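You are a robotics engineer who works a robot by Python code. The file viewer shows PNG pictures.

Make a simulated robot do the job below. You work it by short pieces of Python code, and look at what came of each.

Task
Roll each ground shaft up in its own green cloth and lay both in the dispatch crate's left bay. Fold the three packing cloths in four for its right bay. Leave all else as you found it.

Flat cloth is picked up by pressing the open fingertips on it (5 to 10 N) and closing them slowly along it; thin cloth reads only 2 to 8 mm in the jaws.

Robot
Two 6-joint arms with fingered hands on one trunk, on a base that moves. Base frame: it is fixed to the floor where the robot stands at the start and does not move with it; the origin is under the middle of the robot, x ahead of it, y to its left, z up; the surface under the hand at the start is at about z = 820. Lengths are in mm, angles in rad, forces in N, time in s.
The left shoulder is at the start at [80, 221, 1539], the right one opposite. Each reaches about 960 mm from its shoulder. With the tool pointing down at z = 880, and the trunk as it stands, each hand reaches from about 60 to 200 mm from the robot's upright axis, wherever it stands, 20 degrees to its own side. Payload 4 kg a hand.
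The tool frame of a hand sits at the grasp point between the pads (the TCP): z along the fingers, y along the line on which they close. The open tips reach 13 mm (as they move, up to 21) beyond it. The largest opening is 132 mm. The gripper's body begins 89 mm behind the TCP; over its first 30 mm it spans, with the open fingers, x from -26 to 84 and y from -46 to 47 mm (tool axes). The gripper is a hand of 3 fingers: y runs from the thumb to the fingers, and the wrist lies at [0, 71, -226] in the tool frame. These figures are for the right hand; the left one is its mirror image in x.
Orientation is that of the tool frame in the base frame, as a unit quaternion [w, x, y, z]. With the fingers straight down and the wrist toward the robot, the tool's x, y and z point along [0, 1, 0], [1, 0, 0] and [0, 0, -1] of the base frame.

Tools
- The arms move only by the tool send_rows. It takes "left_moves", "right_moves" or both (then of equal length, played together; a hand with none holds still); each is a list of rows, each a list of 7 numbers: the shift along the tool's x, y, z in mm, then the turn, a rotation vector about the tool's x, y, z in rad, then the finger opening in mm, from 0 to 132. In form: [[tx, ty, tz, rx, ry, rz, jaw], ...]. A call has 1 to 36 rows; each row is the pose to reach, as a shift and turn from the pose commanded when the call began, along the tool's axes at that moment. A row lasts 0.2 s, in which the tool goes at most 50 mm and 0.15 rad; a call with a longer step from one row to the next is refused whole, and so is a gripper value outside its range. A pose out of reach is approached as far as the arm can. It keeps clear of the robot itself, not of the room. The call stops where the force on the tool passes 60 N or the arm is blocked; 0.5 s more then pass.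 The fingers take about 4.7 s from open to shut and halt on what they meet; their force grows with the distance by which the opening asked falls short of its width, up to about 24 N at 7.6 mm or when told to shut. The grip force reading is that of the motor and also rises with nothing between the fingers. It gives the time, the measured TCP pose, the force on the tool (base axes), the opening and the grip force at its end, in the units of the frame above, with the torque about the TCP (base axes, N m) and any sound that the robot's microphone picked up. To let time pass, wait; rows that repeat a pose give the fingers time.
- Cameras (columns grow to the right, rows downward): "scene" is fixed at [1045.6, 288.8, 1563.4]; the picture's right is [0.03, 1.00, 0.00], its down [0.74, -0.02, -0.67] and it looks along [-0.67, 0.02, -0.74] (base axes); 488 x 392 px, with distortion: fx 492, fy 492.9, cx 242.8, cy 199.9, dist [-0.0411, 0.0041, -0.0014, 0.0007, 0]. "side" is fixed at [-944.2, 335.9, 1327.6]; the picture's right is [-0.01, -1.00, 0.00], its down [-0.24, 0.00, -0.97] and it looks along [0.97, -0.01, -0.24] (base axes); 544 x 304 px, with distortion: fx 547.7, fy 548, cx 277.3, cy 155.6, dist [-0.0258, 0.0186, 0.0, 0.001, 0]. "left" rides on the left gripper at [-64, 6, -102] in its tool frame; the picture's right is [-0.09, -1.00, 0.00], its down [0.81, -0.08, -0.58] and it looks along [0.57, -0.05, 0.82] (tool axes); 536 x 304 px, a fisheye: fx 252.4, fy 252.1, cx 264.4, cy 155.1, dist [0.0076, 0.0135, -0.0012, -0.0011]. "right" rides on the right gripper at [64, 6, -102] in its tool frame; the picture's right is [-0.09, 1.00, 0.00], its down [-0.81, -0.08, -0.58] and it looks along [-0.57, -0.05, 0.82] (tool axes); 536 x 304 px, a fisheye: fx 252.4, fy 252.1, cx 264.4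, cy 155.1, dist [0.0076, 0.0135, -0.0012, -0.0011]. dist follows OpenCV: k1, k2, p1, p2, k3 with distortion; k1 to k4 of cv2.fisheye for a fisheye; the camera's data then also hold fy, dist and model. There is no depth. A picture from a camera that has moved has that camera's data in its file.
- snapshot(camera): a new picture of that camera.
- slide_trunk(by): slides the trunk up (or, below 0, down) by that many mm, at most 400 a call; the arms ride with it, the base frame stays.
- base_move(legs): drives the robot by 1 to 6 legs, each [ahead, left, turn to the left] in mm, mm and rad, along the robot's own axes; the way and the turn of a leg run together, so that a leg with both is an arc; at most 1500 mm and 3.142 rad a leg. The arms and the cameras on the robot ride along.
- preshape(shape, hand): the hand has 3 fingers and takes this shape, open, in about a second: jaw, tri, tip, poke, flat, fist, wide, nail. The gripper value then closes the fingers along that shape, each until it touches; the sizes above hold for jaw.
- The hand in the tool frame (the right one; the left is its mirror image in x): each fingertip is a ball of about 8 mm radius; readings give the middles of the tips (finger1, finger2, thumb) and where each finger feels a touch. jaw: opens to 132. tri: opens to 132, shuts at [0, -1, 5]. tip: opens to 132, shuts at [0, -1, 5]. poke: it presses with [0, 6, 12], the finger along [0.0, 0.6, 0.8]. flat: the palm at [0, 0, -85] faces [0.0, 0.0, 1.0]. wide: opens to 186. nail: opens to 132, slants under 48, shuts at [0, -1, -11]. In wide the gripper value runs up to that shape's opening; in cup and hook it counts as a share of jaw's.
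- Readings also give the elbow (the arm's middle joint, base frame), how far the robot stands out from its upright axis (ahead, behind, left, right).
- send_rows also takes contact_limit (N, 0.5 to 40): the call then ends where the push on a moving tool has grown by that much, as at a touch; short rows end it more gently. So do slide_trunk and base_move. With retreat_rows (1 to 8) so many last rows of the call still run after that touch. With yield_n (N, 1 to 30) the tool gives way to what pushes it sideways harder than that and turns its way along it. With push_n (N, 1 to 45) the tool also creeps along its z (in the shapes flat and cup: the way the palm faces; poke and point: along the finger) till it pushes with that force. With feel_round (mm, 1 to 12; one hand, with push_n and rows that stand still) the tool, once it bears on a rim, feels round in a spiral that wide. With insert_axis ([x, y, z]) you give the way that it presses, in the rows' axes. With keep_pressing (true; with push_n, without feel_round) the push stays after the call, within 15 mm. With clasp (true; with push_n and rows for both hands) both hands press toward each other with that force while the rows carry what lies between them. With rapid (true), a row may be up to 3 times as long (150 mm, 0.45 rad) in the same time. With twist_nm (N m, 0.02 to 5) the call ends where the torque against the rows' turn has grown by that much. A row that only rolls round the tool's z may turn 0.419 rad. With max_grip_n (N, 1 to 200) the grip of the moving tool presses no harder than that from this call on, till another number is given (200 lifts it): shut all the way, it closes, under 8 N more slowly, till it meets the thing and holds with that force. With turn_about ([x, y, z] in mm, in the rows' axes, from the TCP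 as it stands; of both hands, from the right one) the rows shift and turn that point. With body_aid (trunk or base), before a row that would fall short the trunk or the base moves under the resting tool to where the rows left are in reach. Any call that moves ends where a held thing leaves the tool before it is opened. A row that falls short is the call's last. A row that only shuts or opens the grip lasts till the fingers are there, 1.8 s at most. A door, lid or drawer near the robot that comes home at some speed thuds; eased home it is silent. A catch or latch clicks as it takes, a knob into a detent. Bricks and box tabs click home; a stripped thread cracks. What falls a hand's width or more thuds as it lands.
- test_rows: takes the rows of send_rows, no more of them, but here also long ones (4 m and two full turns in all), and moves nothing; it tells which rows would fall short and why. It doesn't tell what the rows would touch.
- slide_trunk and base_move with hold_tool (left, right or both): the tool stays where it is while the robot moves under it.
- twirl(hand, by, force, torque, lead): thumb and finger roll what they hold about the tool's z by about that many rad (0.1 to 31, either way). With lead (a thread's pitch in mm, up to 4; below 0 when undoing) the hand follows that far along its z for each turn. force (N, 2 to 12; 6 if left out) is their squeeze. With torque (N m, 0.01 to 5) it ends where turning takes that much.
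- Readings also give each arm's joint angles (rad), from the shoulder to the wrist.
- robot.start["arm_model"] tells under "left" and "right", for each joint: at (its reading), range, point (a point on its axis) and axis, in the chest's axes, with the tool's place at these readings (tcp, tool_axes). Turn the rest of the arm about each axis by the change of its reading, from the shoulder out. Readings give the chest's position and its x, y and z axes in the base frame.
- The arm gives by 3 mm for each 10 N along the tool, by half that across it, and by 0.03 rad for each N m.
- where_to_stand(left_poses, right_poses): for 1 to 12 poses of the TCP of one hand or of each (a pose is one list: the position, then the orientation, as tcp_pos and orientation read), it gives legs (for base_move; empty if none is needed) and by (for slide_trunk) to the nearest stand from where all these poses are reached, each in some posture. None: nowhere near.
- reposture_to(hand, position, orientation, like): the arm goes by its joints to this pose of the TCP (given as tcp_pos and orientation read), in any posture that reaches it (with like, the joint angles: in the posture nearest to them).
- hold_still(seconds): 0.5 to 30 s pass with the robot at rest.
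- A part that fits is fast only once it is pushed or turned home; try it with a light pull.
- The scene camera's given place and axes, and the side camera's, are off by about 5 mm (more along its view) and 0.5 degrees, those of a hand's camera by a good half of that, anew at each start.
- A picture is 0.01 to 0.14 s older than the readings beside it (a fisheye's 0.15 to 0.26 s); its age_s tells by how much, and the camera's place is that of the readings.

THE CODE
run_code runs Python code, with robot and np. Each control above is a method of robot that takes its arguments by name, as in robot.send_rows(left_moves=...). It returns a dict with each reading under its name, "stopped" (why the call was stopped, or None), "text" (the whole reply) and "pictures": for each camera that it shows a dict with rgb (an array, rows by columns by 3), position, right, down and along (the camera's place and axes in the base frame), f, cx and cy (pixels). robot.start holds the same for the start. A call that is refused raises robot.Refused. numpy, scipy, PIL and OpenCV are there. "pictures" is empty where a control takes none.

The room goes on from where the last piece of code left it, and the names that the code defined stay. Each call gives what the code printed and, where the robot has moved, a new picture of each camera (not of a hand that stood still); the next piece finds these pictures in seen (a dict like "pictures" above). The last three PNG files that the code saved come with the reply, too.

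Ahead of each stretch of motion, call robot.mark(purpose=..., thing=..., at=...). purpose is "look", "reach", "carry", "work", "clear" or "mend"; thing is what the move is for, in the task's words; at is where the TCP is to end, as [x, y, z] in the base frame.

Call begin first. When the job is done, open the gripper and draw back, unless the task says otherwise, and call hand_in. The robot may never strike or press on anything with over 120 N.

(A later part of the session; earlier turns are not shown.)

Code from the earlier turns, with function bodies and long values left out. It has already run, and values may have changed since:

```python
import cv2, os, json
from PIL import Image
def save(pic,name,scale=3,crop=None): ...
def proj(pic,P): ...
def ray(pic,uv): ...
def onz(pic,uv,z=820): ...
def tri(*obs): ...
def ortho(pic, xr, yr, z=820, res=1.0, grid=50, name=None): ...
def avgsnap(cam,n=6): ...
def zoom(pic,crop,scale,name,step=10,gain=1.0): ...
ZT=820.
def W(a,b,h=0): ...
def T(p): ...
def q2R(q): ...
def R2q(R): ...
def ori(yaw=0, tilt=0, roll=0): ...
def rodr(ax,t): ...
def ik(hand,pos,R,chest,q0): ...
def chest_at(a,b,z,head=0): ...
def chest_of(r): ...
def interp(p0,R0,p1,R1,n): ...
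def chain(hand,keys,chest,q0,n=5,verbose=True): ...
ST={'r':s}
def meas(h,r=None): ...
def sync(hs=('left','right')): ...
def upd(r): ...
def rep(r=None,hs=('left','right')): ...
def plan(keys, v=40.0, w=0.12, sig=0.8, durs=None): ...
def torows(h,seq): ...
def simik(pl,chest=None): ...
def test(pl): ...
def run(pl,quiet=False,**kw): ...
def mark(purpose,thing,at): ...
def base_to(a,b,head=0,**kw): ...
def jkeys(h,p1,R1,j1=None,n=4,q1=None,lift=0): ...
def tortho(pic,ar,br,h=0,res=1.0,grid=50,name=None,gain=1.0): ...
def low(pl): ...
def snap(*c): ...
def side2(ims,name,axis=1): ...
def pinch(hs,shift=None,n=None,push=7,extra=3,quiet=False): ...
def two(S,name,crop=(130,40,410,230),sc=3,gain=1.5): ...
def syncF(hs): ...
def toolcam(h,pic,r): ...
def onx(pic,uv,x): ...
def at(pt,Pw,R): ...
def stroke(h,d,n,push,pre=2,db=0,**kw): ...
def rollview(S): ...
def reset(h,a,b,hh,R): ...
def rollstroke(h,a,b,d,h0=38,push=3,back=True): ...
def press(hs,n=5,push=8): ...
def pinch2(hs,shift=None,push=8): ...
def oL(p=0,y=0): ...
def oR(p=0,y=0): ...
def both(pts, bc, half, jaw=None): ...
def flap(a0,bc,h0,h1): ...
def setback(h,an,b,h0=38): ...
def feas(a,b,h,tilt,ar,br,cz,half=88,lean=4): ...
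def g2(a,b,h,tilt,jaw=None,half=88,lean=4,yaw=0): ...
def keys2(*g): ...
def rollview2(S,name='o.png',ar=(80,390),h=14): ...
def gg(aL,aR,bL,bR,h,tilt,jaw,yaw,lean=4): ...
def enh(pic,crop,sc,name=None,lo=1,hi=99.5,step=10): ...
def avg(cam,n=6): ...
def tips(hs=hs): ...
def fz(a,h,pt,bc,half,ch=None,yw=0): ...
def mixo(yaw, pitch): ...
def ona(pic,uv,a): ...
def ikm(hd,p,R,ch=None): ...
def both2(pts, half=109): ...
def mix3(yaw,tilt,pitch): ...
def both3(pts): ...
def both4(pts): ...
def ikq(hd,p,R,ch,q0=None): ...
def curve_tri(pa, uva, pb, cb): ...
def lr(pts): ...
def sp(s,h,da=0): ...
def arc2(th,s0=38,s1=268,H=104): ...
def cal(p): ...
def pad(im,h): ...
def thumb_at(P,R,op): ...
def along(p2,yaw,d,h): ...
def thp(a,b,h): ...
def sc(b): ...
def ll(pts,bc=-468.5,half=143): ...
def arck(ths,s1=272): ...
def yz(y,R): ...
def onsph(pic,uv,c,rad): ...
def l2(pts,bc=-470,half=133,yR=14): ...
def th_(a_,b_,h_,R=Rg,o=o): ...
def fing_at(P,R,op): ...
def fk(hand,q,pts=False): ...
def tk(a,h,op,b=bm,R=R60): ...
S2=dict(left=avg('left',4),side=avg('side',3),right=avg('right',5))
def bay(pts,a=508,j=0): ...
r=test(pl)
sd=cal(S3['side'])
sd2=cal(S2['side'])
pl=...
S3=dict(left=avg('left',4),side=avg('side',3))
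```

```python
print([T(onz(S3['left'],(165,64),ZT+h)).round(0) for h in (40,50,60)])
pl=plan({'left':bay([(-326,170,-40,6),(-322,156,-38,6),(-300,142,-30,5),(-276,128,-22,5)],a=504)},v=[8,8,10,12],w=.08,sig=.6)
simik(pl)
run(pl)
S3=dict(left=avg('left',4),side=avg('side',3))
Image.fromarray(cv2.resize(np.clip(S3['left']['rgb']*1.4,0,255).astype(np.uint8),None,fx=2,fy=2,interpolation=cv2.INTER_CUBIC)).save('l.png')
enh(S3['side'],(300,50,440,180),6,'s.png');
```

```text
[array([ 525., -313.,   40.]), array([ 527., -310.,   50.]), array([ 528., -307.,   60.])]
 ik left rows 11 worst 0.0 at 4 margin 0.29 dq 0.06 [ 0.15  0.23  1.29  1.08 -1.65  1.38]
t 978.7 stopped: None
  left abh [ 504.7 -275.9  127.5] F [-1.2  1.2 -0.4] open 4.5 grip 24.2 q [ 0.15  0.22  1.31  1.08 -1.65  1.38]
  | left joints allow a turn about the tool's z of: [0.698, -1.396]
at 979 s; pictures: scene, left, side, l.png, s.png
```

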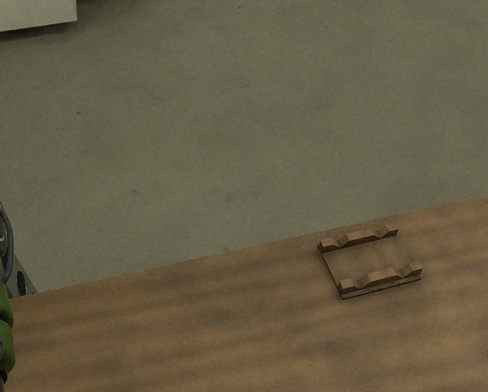

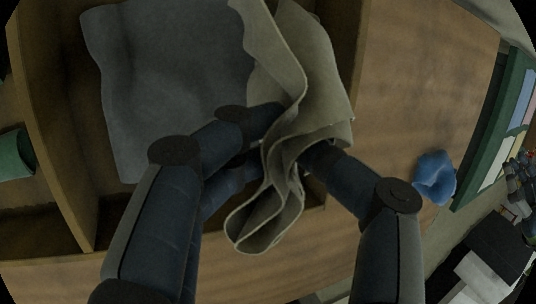

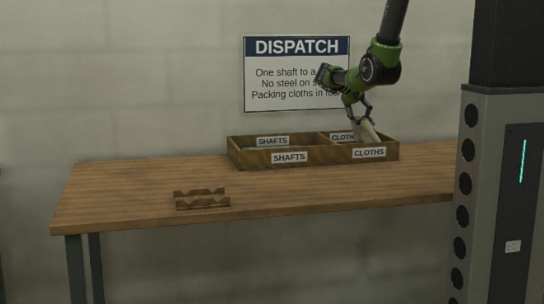

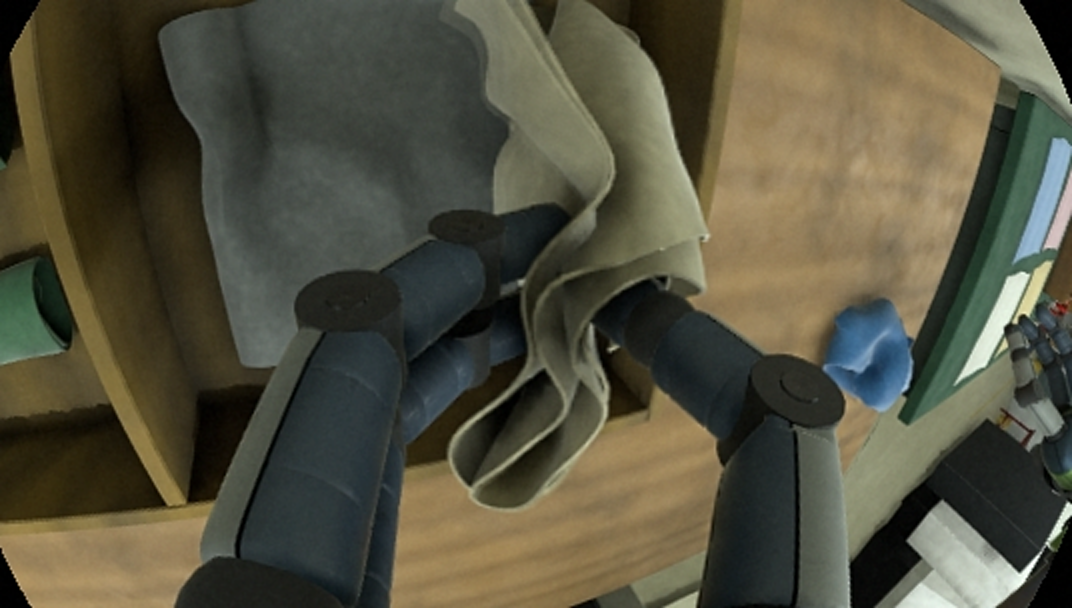

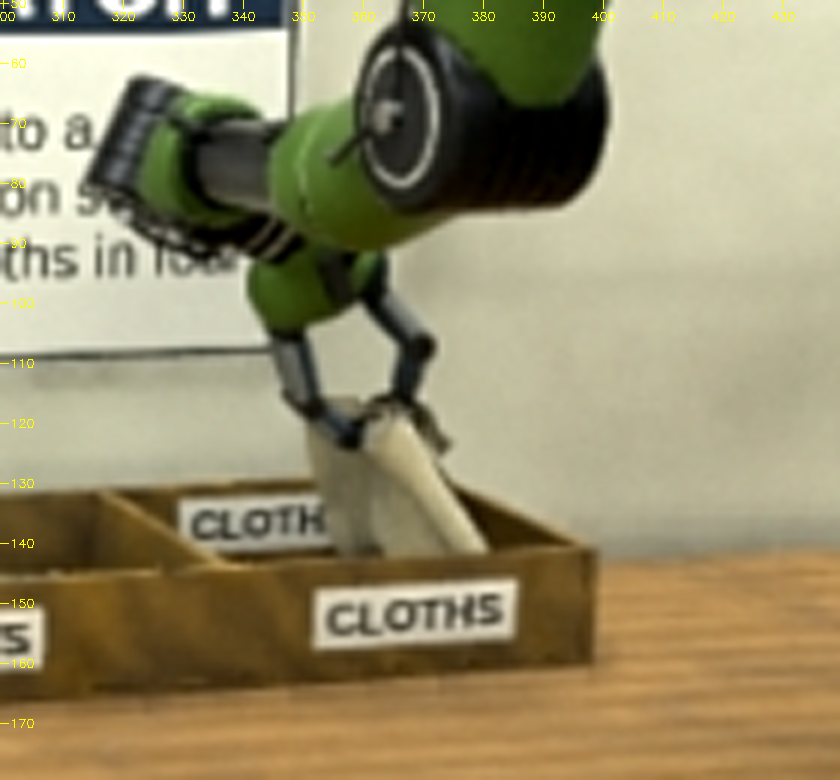

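```python
pl=plan({'left':bay([(-250,112,-12,4),(-224,88,0,3)],a=504)},v=[12,12],w=.08,sig=.6)
run(pl)
S3=dict(left=avg('left',4),side=avg('side',3))
Image.fromarray(cv2.resize(np.clip(S3['left']['rgb']*1.4,0,255).astype(np.uint8),None,fx=2,fy=2,interpolation=cv2.INTER_CUBIC)).save('l.png')
enh(S3['side'],(300,50,440,180),6,'s.png');
```

```text
t 981.0 stopped: None
  left abh [ 505.  -223.8   87.6] F [-0.9  0.3 -0.3] open 4.8 grip 24.0 q [ 0.09  0.22  1.32  0.7  -1.57  1.44]
  | left joints allow a turn about the tool's z of: [0.873, -1.396]
at 982 s; pictures: scene, left, side, l.png, s.png
```

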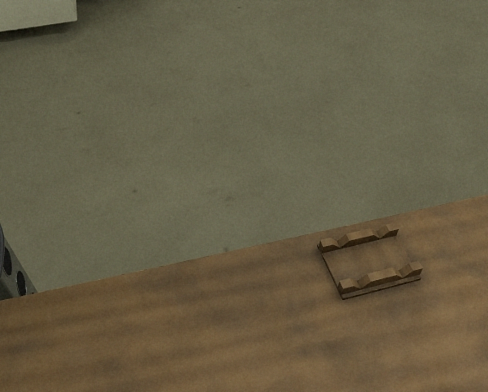

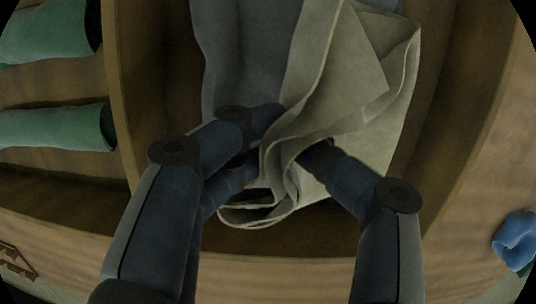

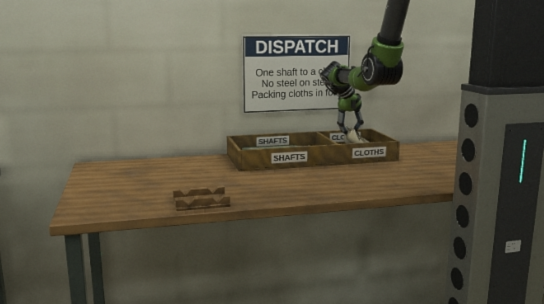

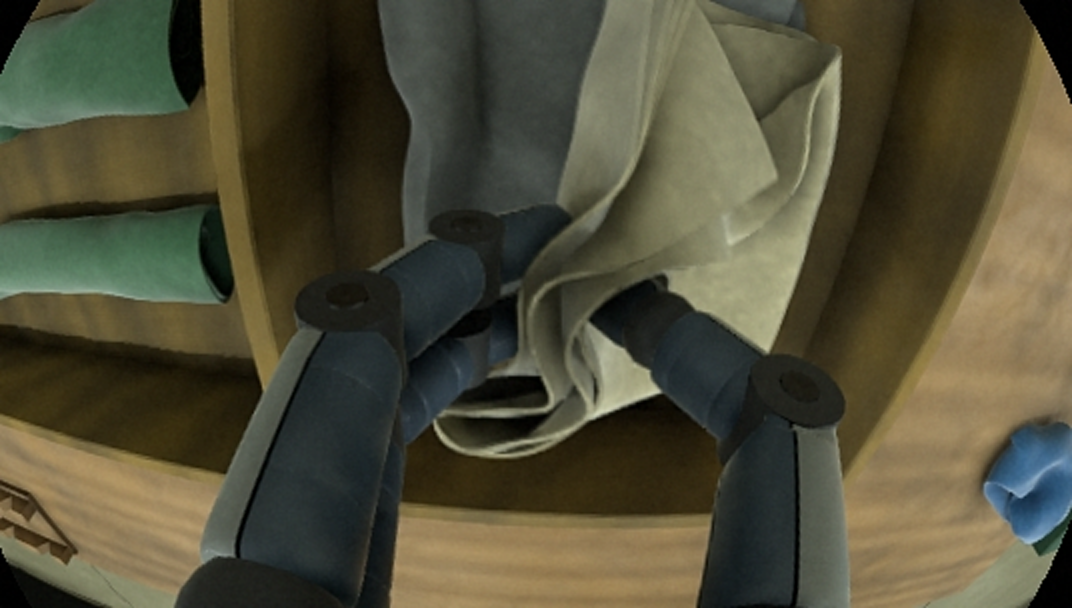

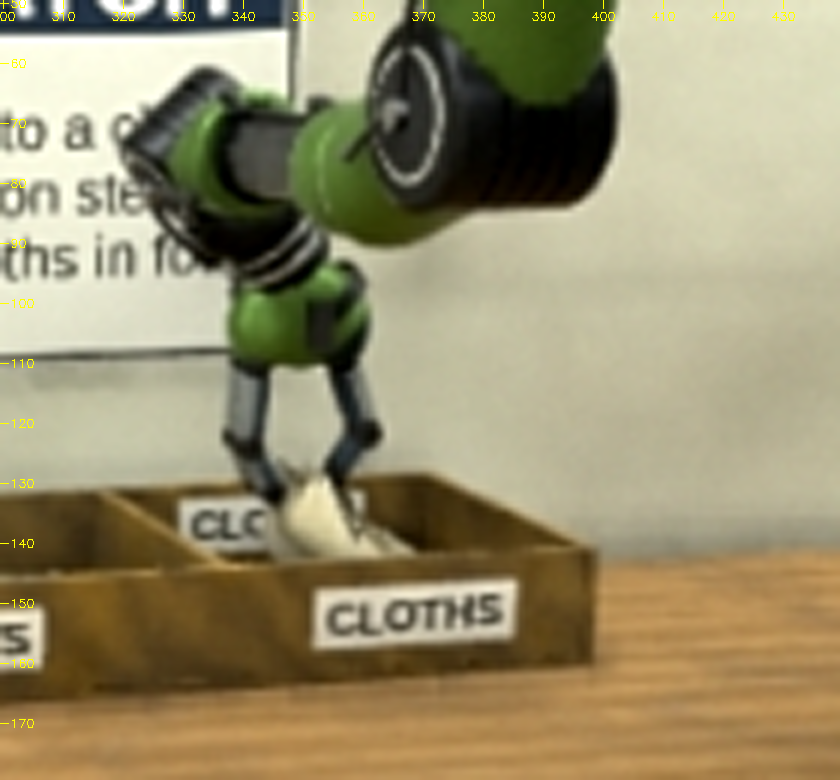

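```python
L=S3['left']
for nm,uv in [('farright',(420,24)),('right',(392,165)),('c1',(365,121)),('c2',(388,90)),('near',(300,207))]:
    print(nm,[T(onz(L,uv,ZT+h)).round(0) for h in (25,40,60,80)])
tortho(L,(370,650),(-400,-120),h=28,res=.4,name='o.png',gain=1.6);
```

```text
farright [array([ 577., -328.,   25.]), array([ 575., -318.,   40.]), array([ 574., -305.,   60.]), array([ 572., -292.,   80.])]
right [array([ 458., -341.,   25.]), array([ 467., -330.,   40.]), array([ 480., -315.,   60.]), array([ 492., -301.,   80.])]
c1 [array([ 495., -302.,   25.]), array([ 502., -294.,   40.]), array([ 510., -284.,   60.]), array([ 518., -274.,   80.])]
c2 [array([ 523., -314.,   25.]), array([ 526., -305.,   40.]), array([ 531., -294.,   60.]), array([ 536., -282.,   80.])]
near [array([ 404., -266.,   25.]), array([ 419., -261.,   40.]), array([ 438., -256.,   60.]), array([ 457., -250.,   80.])]
at 982 s; pictures: o.png
```

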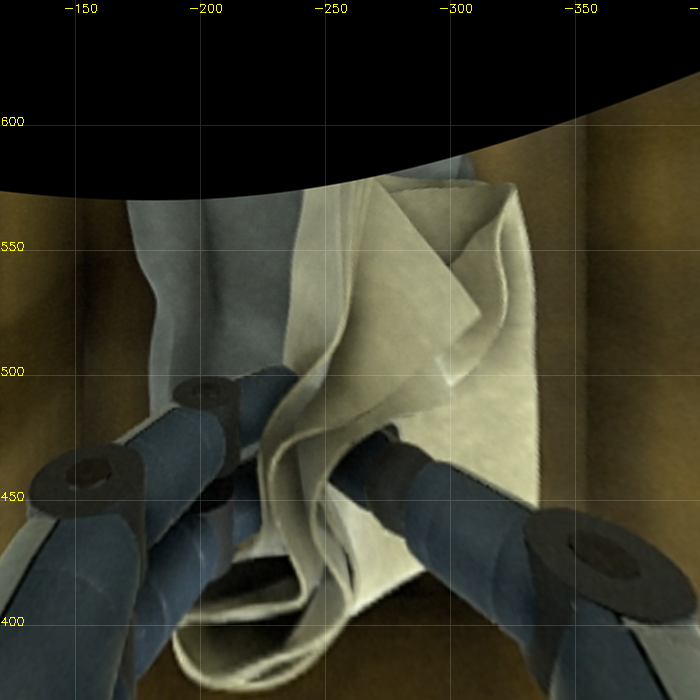

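```python
keys=[(W(505,-214,84),mix3(118,2,0),0),(W(505,-204,66),mix3(136,4,-2),0)]
pl=plan({'left':keys},v=[12,10],w=.11,sig=.6)
simik(pl);r=test(pl)
if 'short' not in r['text']:
    run(pl,contact_limit=10)
    S3=dict(left=avg('left',4),side=avg('side',3))
    Image.fromarray(cv2.resize(np.clip(S3['left']['rgb']*1.4,0,255).astype(np.uint8),None,fx=2,fy=2,interpolation=cv2.INTER_CUBIC)).save('l.png')
    tortho(S3['left'],(370,650),(-400,-120),h=35,res=.4,name='o.png',gain=1.6);
```

```text
ik left rows 10 worst 0.0 at 0 margin 0.45 dq 0.09 [ 0.07  0.18  1.32  0.5  -1.14  2.18]
every row is in reach
left fingertips at the last pose, as now bent (base frame): [[1089.0, 58.0, 882.0], [1076.0, 38.0, 883.0], [1096.0, 40.0, 881.0]]
t 984.2 stopped: None
  left abh [ 505.9 -203.9   65.9] F [-0.7 -0.3 -0.2] open 4.5 grip 24.1 q [ 0.07  0.18  1.34  0.5  -1.14  2.18]
  | left joints allow a turn about the tool's z of: [5.411, -0.524]
at 985 s; pictures: scene, left, side, l.png, o.png
```

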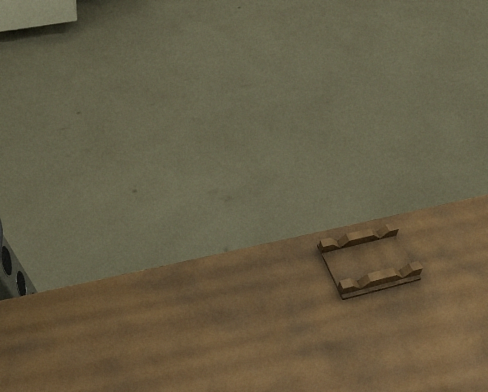

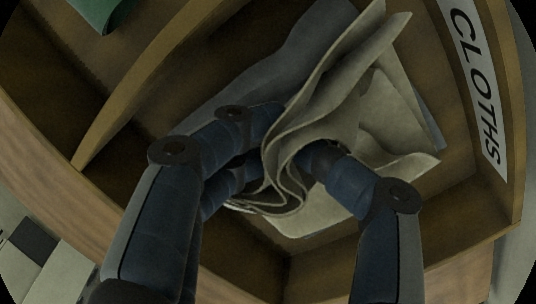

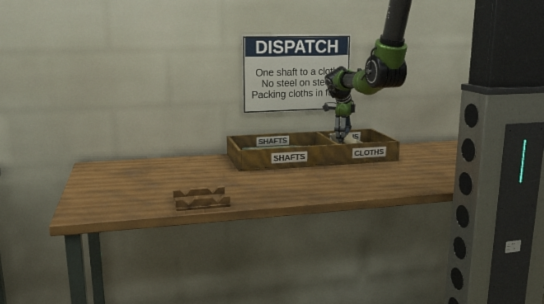

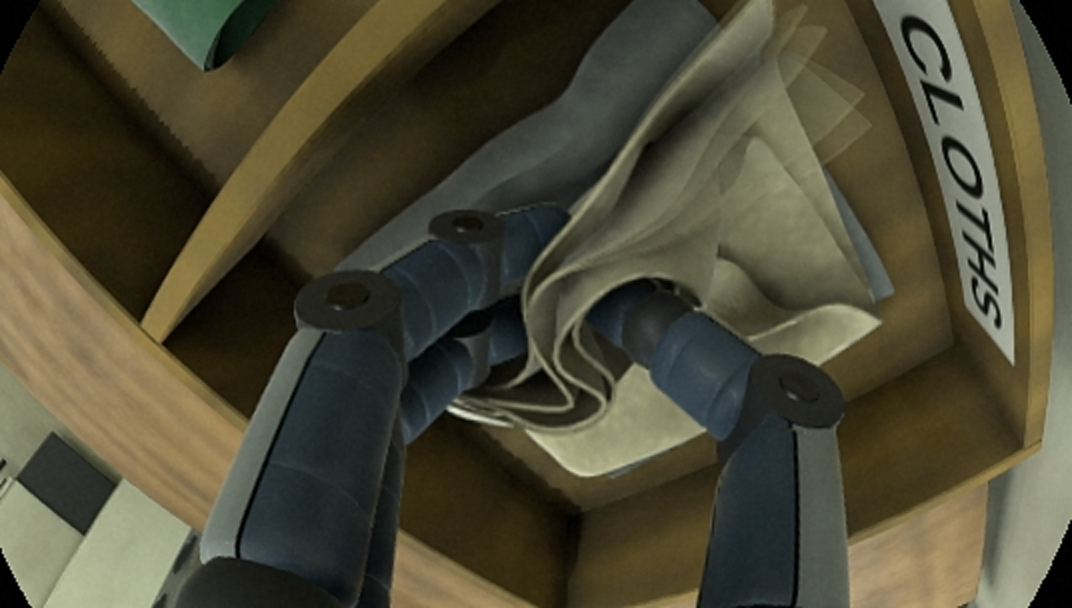

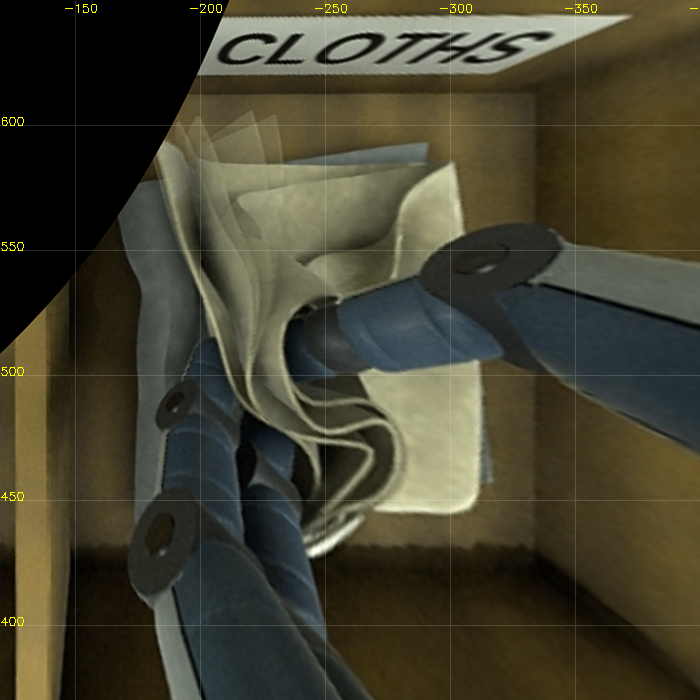

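```python
import time;time.sleep(1.5)
S3=dict(left=avg('left',5),side=avg('side',3))
enh(S3['left'],(180,0,480,270),3.5,'l.png',step=20)
enh(S3['side'],(315,100,400,160),10,'s.png');
```

```text
at 985 s; pictures: l.png, s.png
```

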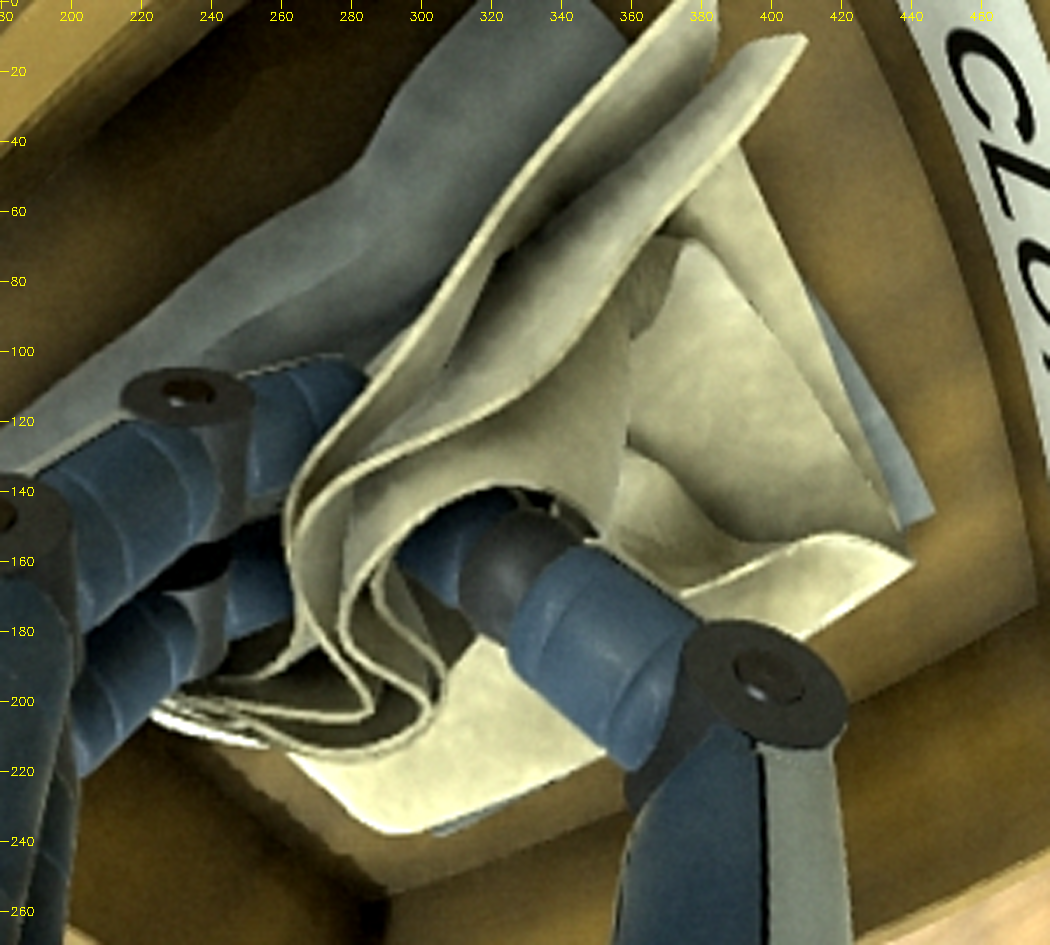

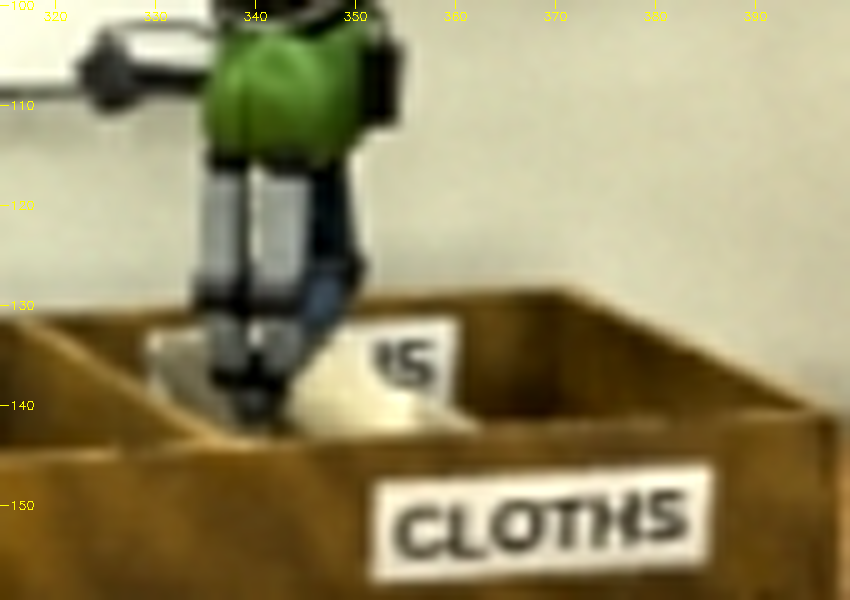

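```python
keys=[(W(505,-200,58),mix3(115,8,0),0),(W(505,-196,48),mix3(98,13,0),0)]
pl=plan({'left':keys},v=[8,8],w=.10,sig=.6)
run(pl,contact_limit=8)
time.sleep(1.5)
S3=dict(left=avg('left',5),side=avg('side',3))
enh(S3['left'],(140,0,480,290),3.2,'l.png',step=20)
enh(S3['side'],(315,100,400,160),10,'s.png');
```

```text
t 987.8 stopped: None
  left abh [ 505.3 -195.4   47.5] F [-0.6 -0.4  0. ] open 4.5 grip 24.1 q [ 0.04  0.27  1.17  0.48 -1.4   1.6 ]
  | left joints allow a turn about the tool's z of: [4.887, -1.222]
at 988 s; pictures: scene, left, side, l.png, s.png
```

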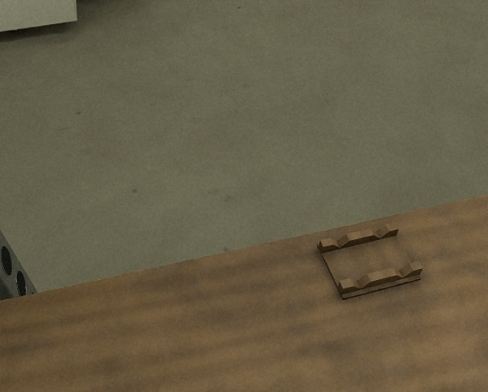

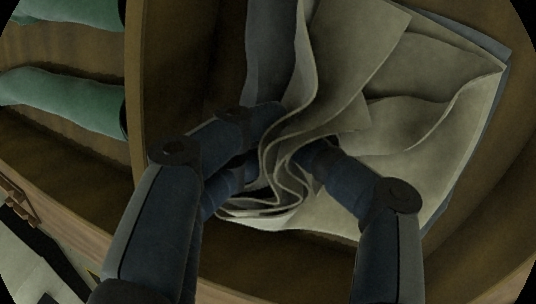

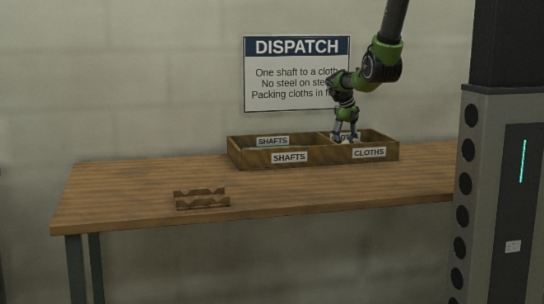

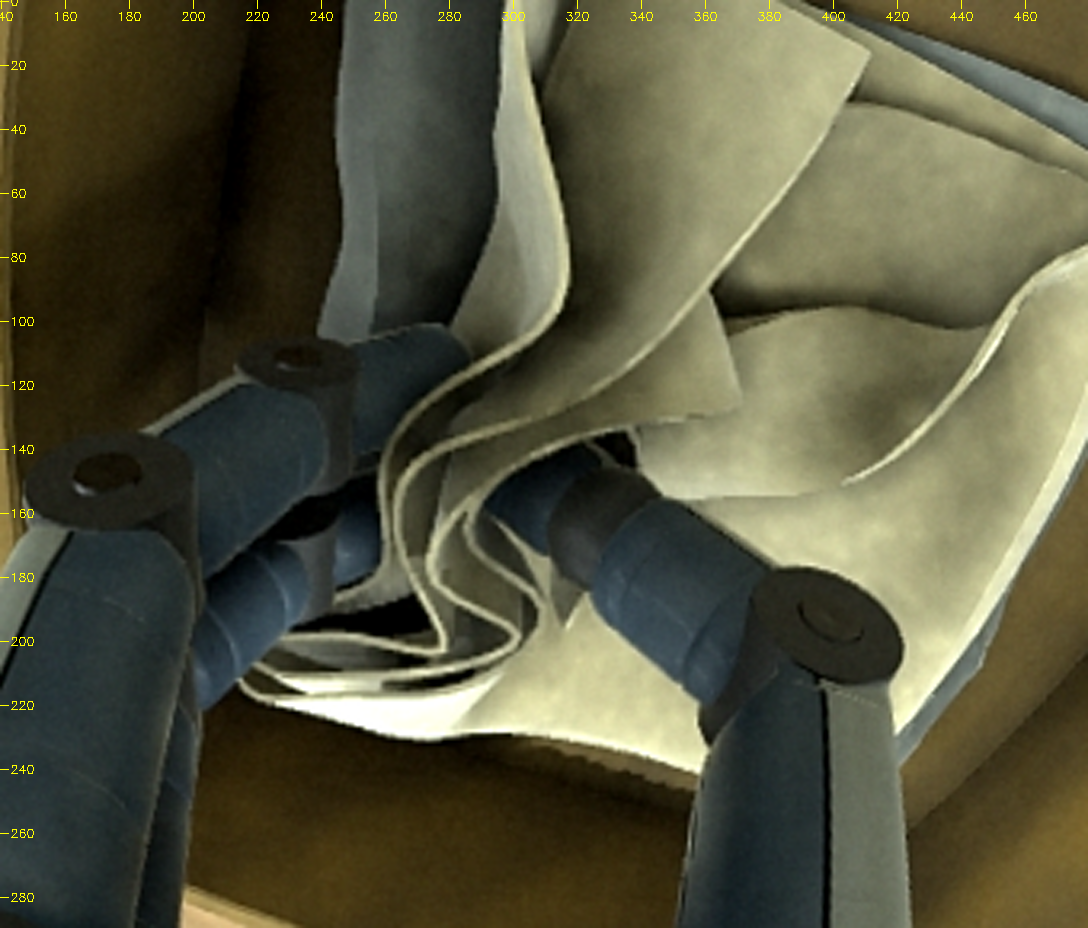

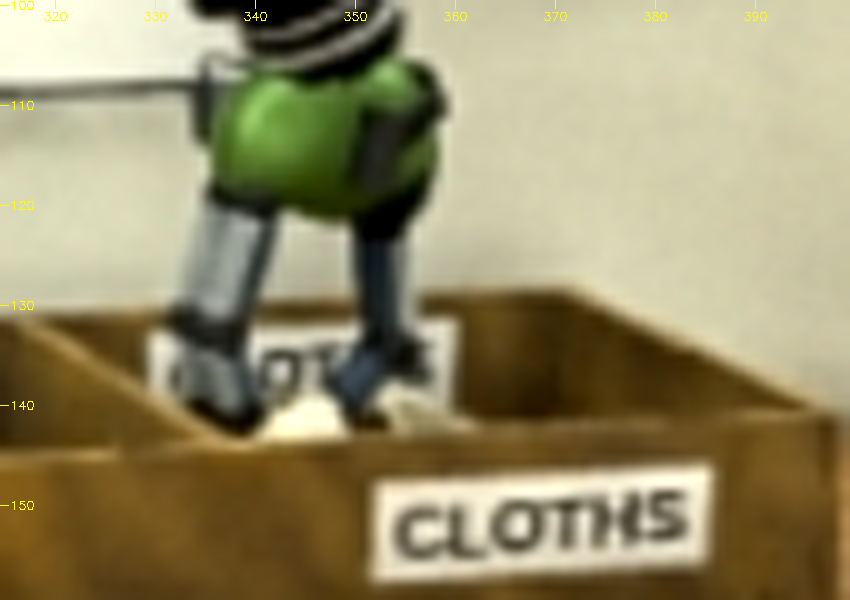

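```python
mark('work','cream packing cloth (smooth its corner)',W(580,-190,55))
def tb(a,b,h,yaw,tilt,pitch,op):
    R=mix3(yaw,tilt,pitch);return (thumb_at(W(a,b,h),R,op),R,op)
p,R=meas('left');print(T(p+R@np.array(ST['r']['left_fingertips'][2])).round(1))
keys=[tb(507,-210,42,98,22,3,14),tb(515,-209,44,98,30,6,26),tb(548,-208,45,98,32,10,28)]
pl=plan({'left':keys},v=[6,8,8],w=.08,sig=.6)
for p,R,j in pl['left']: print(T(p).round(0),round(j),T(p+R@np.array([0,j/2+8.5,4.8])).round(0))
simik(pl)
run(pl,contact_limit=8)
time.sleep(1.5)
S3=dict(left=avg('left',5),side=avg('side',3))
enh(S3['left'],(100,0,500,290),2.7,'l.png',step=20)
tortho(S3['left'],(370,650),(-400,-120),h=35,res=.4,name='o.png',gain=1.6);
```

```text
[ 507.  -209.8   40.8]
[ 505. -196.   48.] 1 [ 504. -186.   45.]
[ 505. -196.   48.] 6 [ 503. -184.   47.]
[ 505. -196.   49.] 11 [ 503. -181.   49.]
[ 506. -195.   50.] 16 [ 504. -178.   52.]
[ 509. -194.   54.] 22 [ 506. -174.   58.]
[ 513. -192.   57.] 26 [ 509. -171.   63.]
[ 520. -192.   58.] 27 [ 516. -171.   64.]
[ 527. -191.   58.] 27 [ 523. -170.   65.]
[ 535. -191.   59.] 27 [ 531. -170.   65.]
[ 541. -191.   59.] 28 [ 537. -169.   66.]
[ 543. -191.   59.] 28 [ 539. -169.   66.]
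 ik left rows 11 worst 0.0 at 10 margin 0.61 dq 0.07 [-0.11  0.31  1.1   0.13 -1.22  1.77]
t 990.9 stopped: None
  left abh [ 543.5 -190.6   59. ] F [-0.7 -0.8 -0.1] open 26.2 grip 0.2 q [-0.11  0.3   1.13  0.13 -1.23  1.77]
  | left joints allow a turn about the tool's z of: [1.222, -0.873]
at 991 s; pictures: scene, left, side, l.png, o.png
```

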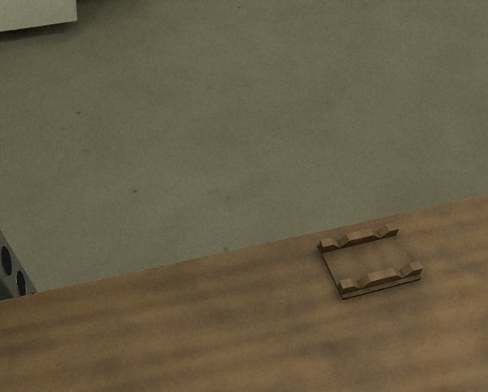

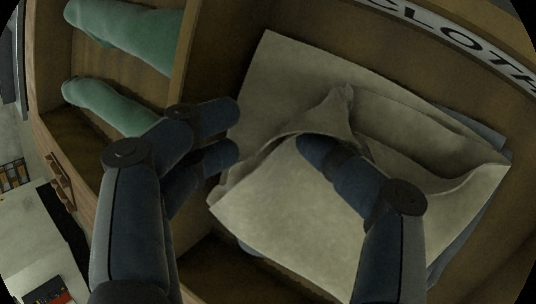

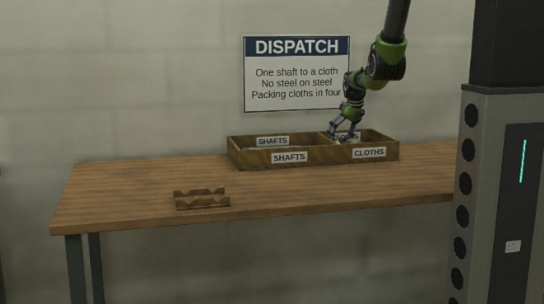

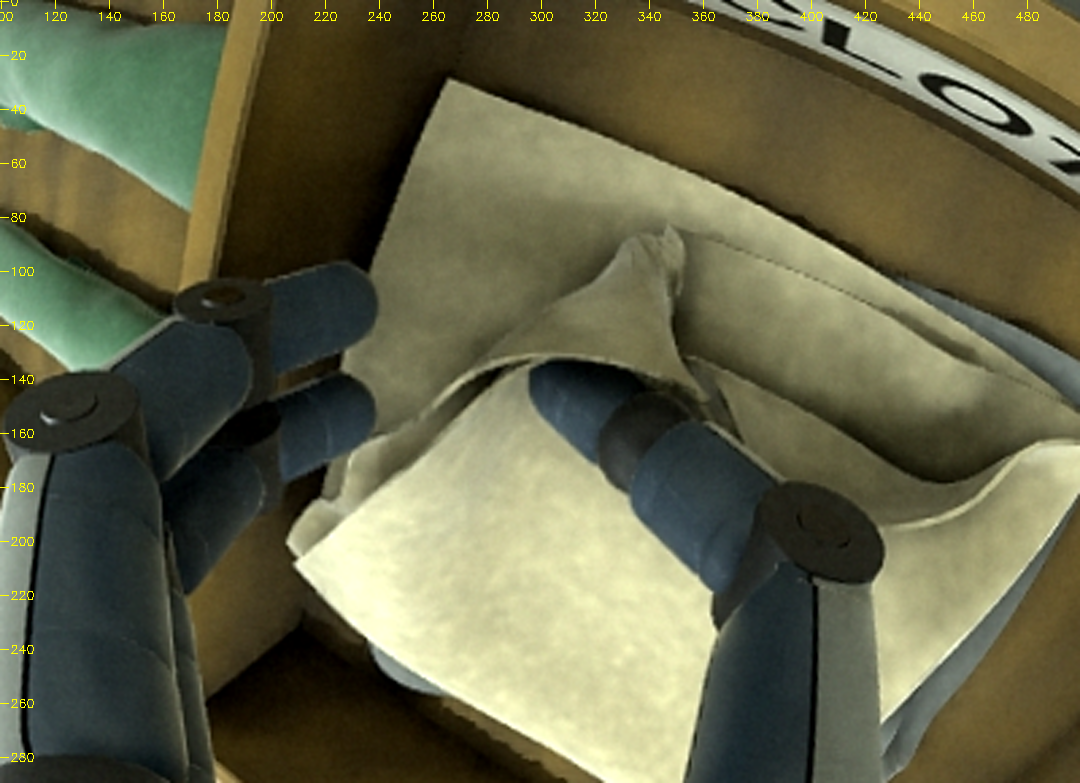

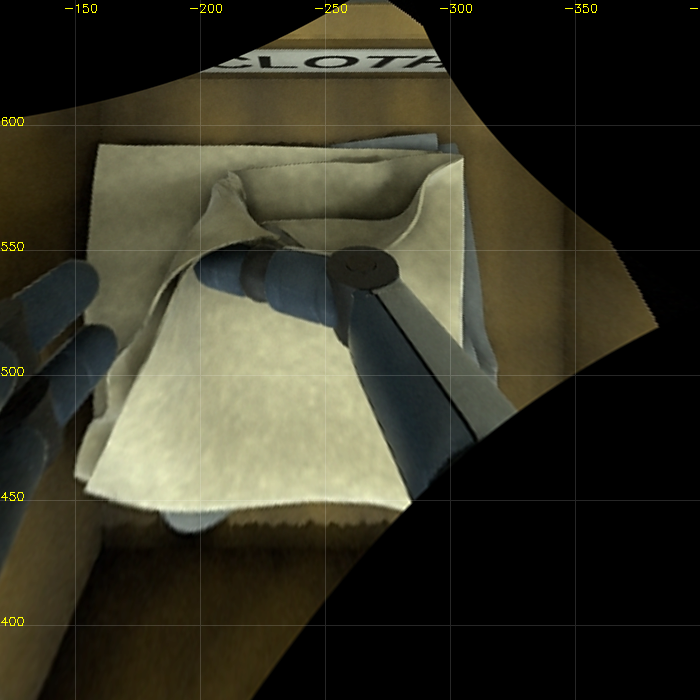

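```python
keys=[tb(575,-208,44,100,35,13,28),tb(598,-204,43,102,38,16,28)]
pl=plan({'left':keys},v=[8,7],w=.08,sig=.6)
for p,R,j in pl['left'][-2:]: print(T(p).round(0),round(j),T(p+R@np.array([-12,j/2+8.5,4.8])).round(0),T(p+R@np.array([12,j/2+8.5,4.8])).round(0),T(p+R@np.array([-84,0,-89])).round(0),T(p+R@np.array([-26,-46,-89])).round(0))
simik(pl)
run(pl,contact_limit=6)
time.sleep(1.5)
S3=dict(left=avg('left',5),side=avg('side',3))
enh(S3['left'],(100,0,500,290),2.7,'l.png',step=20)
tortho(S3['left'],(370,650),(-400,-120),h=35,res=.4,name='o.png',gain=1.6);
```

```text
[ 589. -189.   58.] 28 [ 593. -166.   70.] [ 571. -171.   63.] [ 660. -225.  151.] [ 620. -272.  111.]
[ 590. -189.   58.] 28 [ 595. -166.   70.] [ 572. -171.   63.] [ 661. -225.  151.] [ 621. -272.  110.]
 ik left rows 9 worst 0.0 at 0 margin 0.8 dq 0.04 [-0.14  0.46  0.85 -0.   -1.02  1.92]
t 993.9 stopped: None
  left abh [ 590.8 -188.7   57.6] F [-0.1 -0.7  0.2] open 26.2 grip 0.1 q [-0.14  0.44  0.88 -0.01 -1.04  1.92]
  | left joints allow a turn about the tool's z of: [0.698, -0.698]
at 994 s; pictures: scene, left, side, l.png, o.png
```

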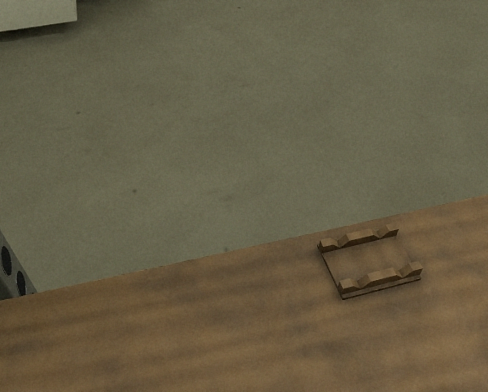

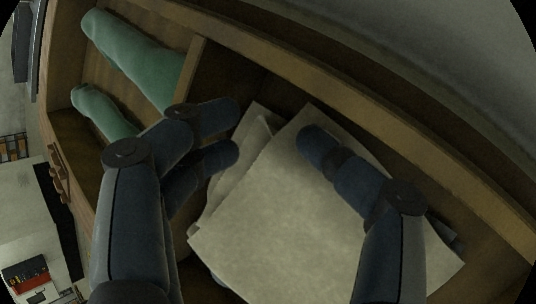

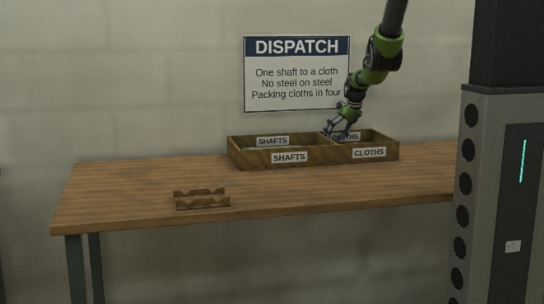

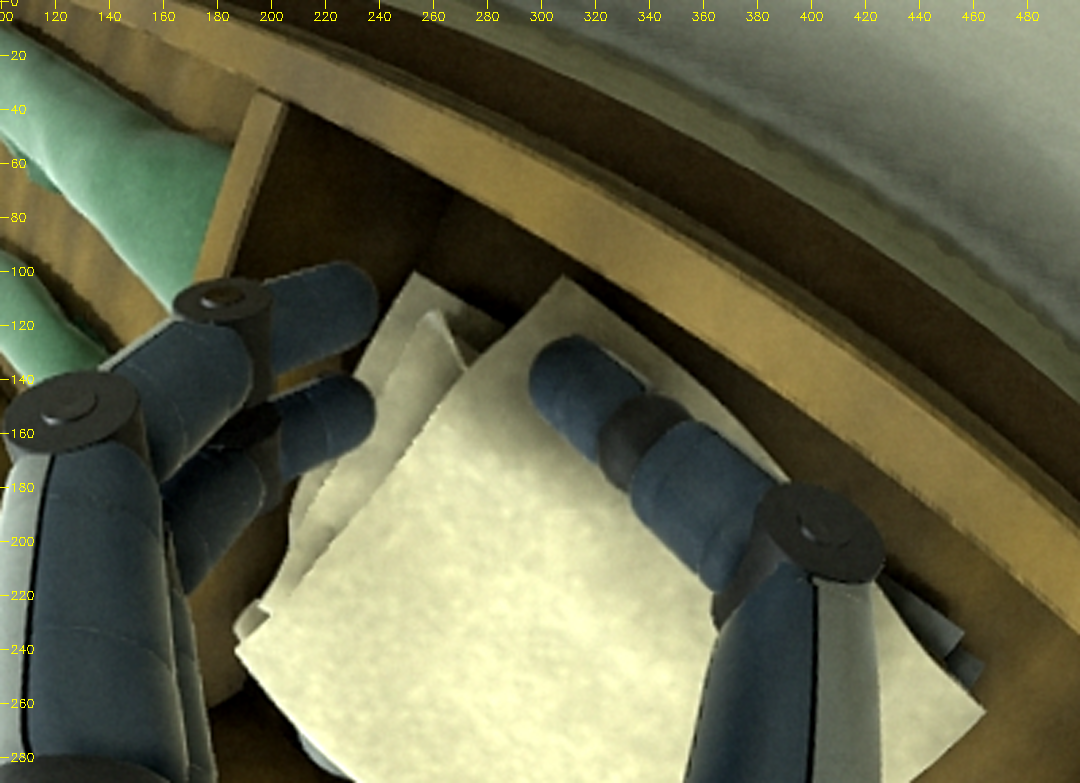

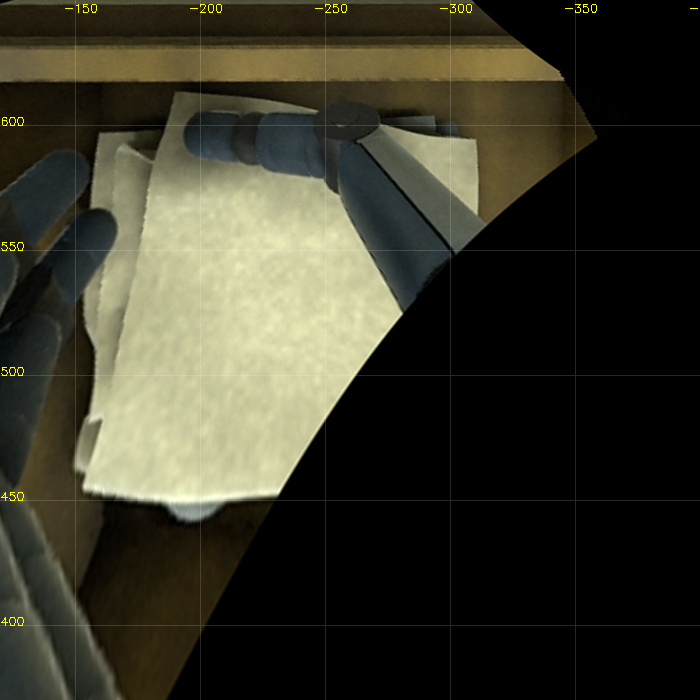

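```python
mark('clear','cream packing cloth',W(500,-250,200))
keys=[(W(582,-194,92),mix3(100,30,14),30),(W(500,-250,190),mix3(90,0,12),40)]
pl=plan({'left':keys},v=[16,28],w=.1)
simik(pl)
run(pl)
time.sleep(1)
S4=dict(left=avg('left',6),side=avg('side',3))
enh(S4['left'],(120,0,440,240),3.3,'l.png',step=20)
tortho(S4['left'],(370,650),(-400,-120),h=35,res=.4,name='o.png',gain=1.4);
```

```text
ik left rows 11 worst 0.0 at 10 margin 0.35 dq 0.13 [ 0.04  0.12  1.73  0.71 -1.65  1.58]
t 996.4 stopped: None
  left abh [ 501.  -249.6  189.1] F [-1.2  0.1 -0.4] open 37.0 grip 0.1 q [ 0.04  0.12  1.74  0.7  -1.66  1.59]
  | left joints allow a turn about the tool's z of: [0.524, -1.222]
at 996 s; pictures: scene, left, side, l.png, o.png
```

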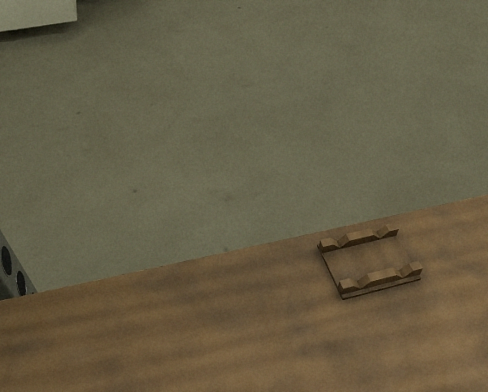

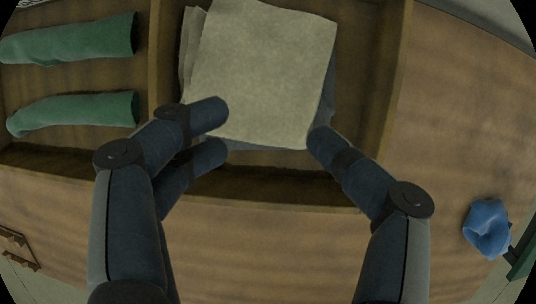

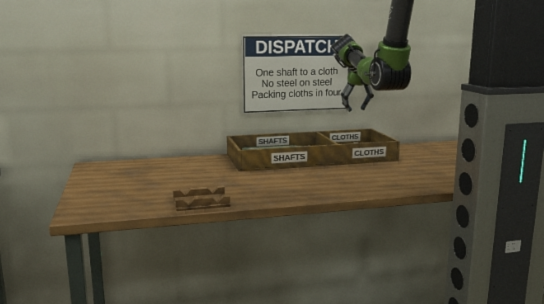

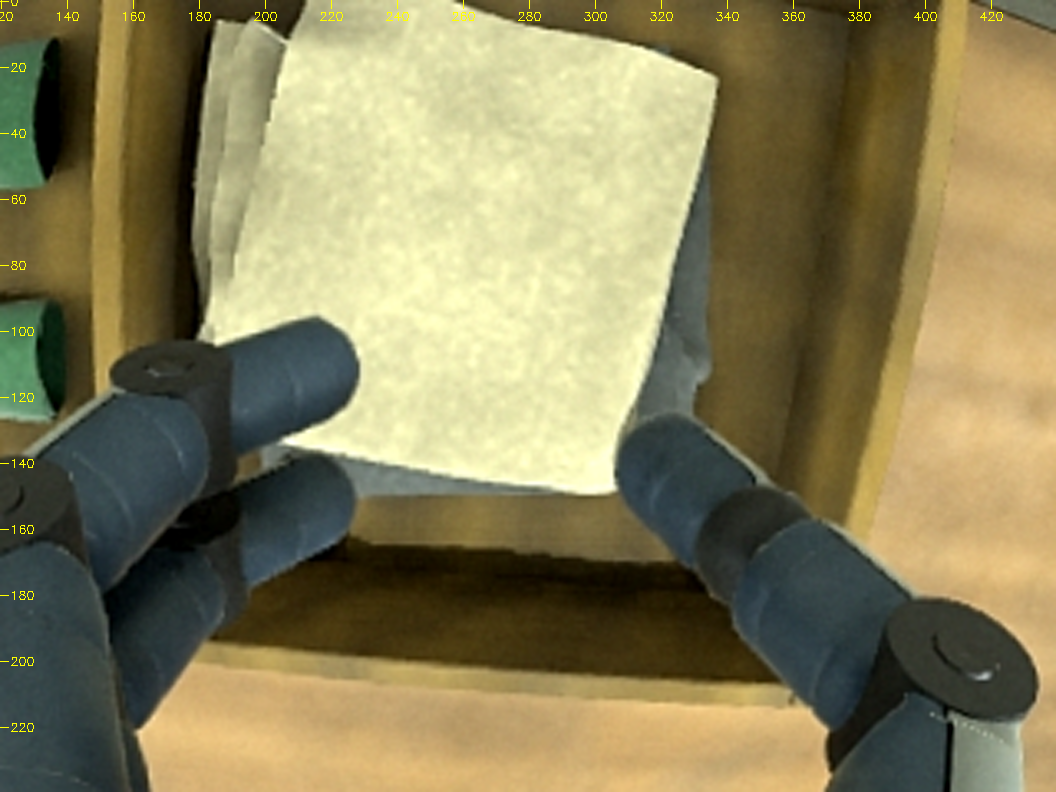

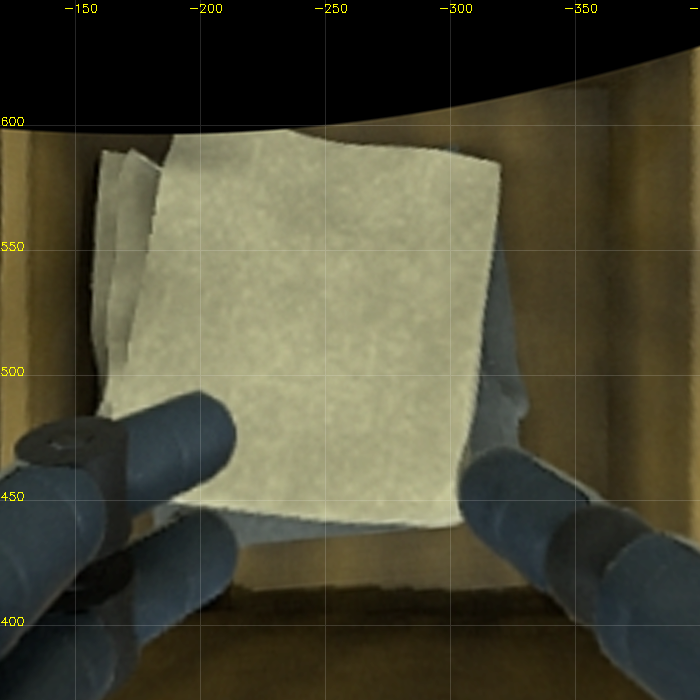

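```python
a=enh(S3['left'],(190,80,330,250),5,step=20)
b=enh(S4['left'],(160,0,300,170),5,step=20)
side2([a,b],'z.png')
tortho(S4['left'],(420,620),(-340,-140),h=35,res=.22,name='o.png',gain=1.0,grid=0)
im=np.array(Image.open('o.png')).astype(np.float32).mean(2)
g=cv2.GaussianBlur(im,(0,0),8);m=np.median(g[200:700,300:700])
Image.fromarray(np.clip((g-m*.8)/(m*.3)*255,0,255).astype(np.uint8)).save('o.png')
print(tri((S3['left'],(260,115)),(S4['left'],(195,6.5))),T(tri((S3['left'],(260,115)),(S4['left'],(195,6.5)))[0]))
print(T(tri((S3['left'],(253,100.5)),(S4['left'],(185,6)))[0]),T(tri((S3['left'],(464,263)),(S4['left'],(337,23)))[0]))
```

```text
(array([1156.1,  101.8,  852.4]), [2.1, 2.1]) [ 590.21812937 -168.89516683   32.4       ]
[ 592.39712498 -155.43366698   24.2       ] [ 587.19132961 -324.42795592   14.1       ]
at 996 s; pictures: z.png, o.png
```

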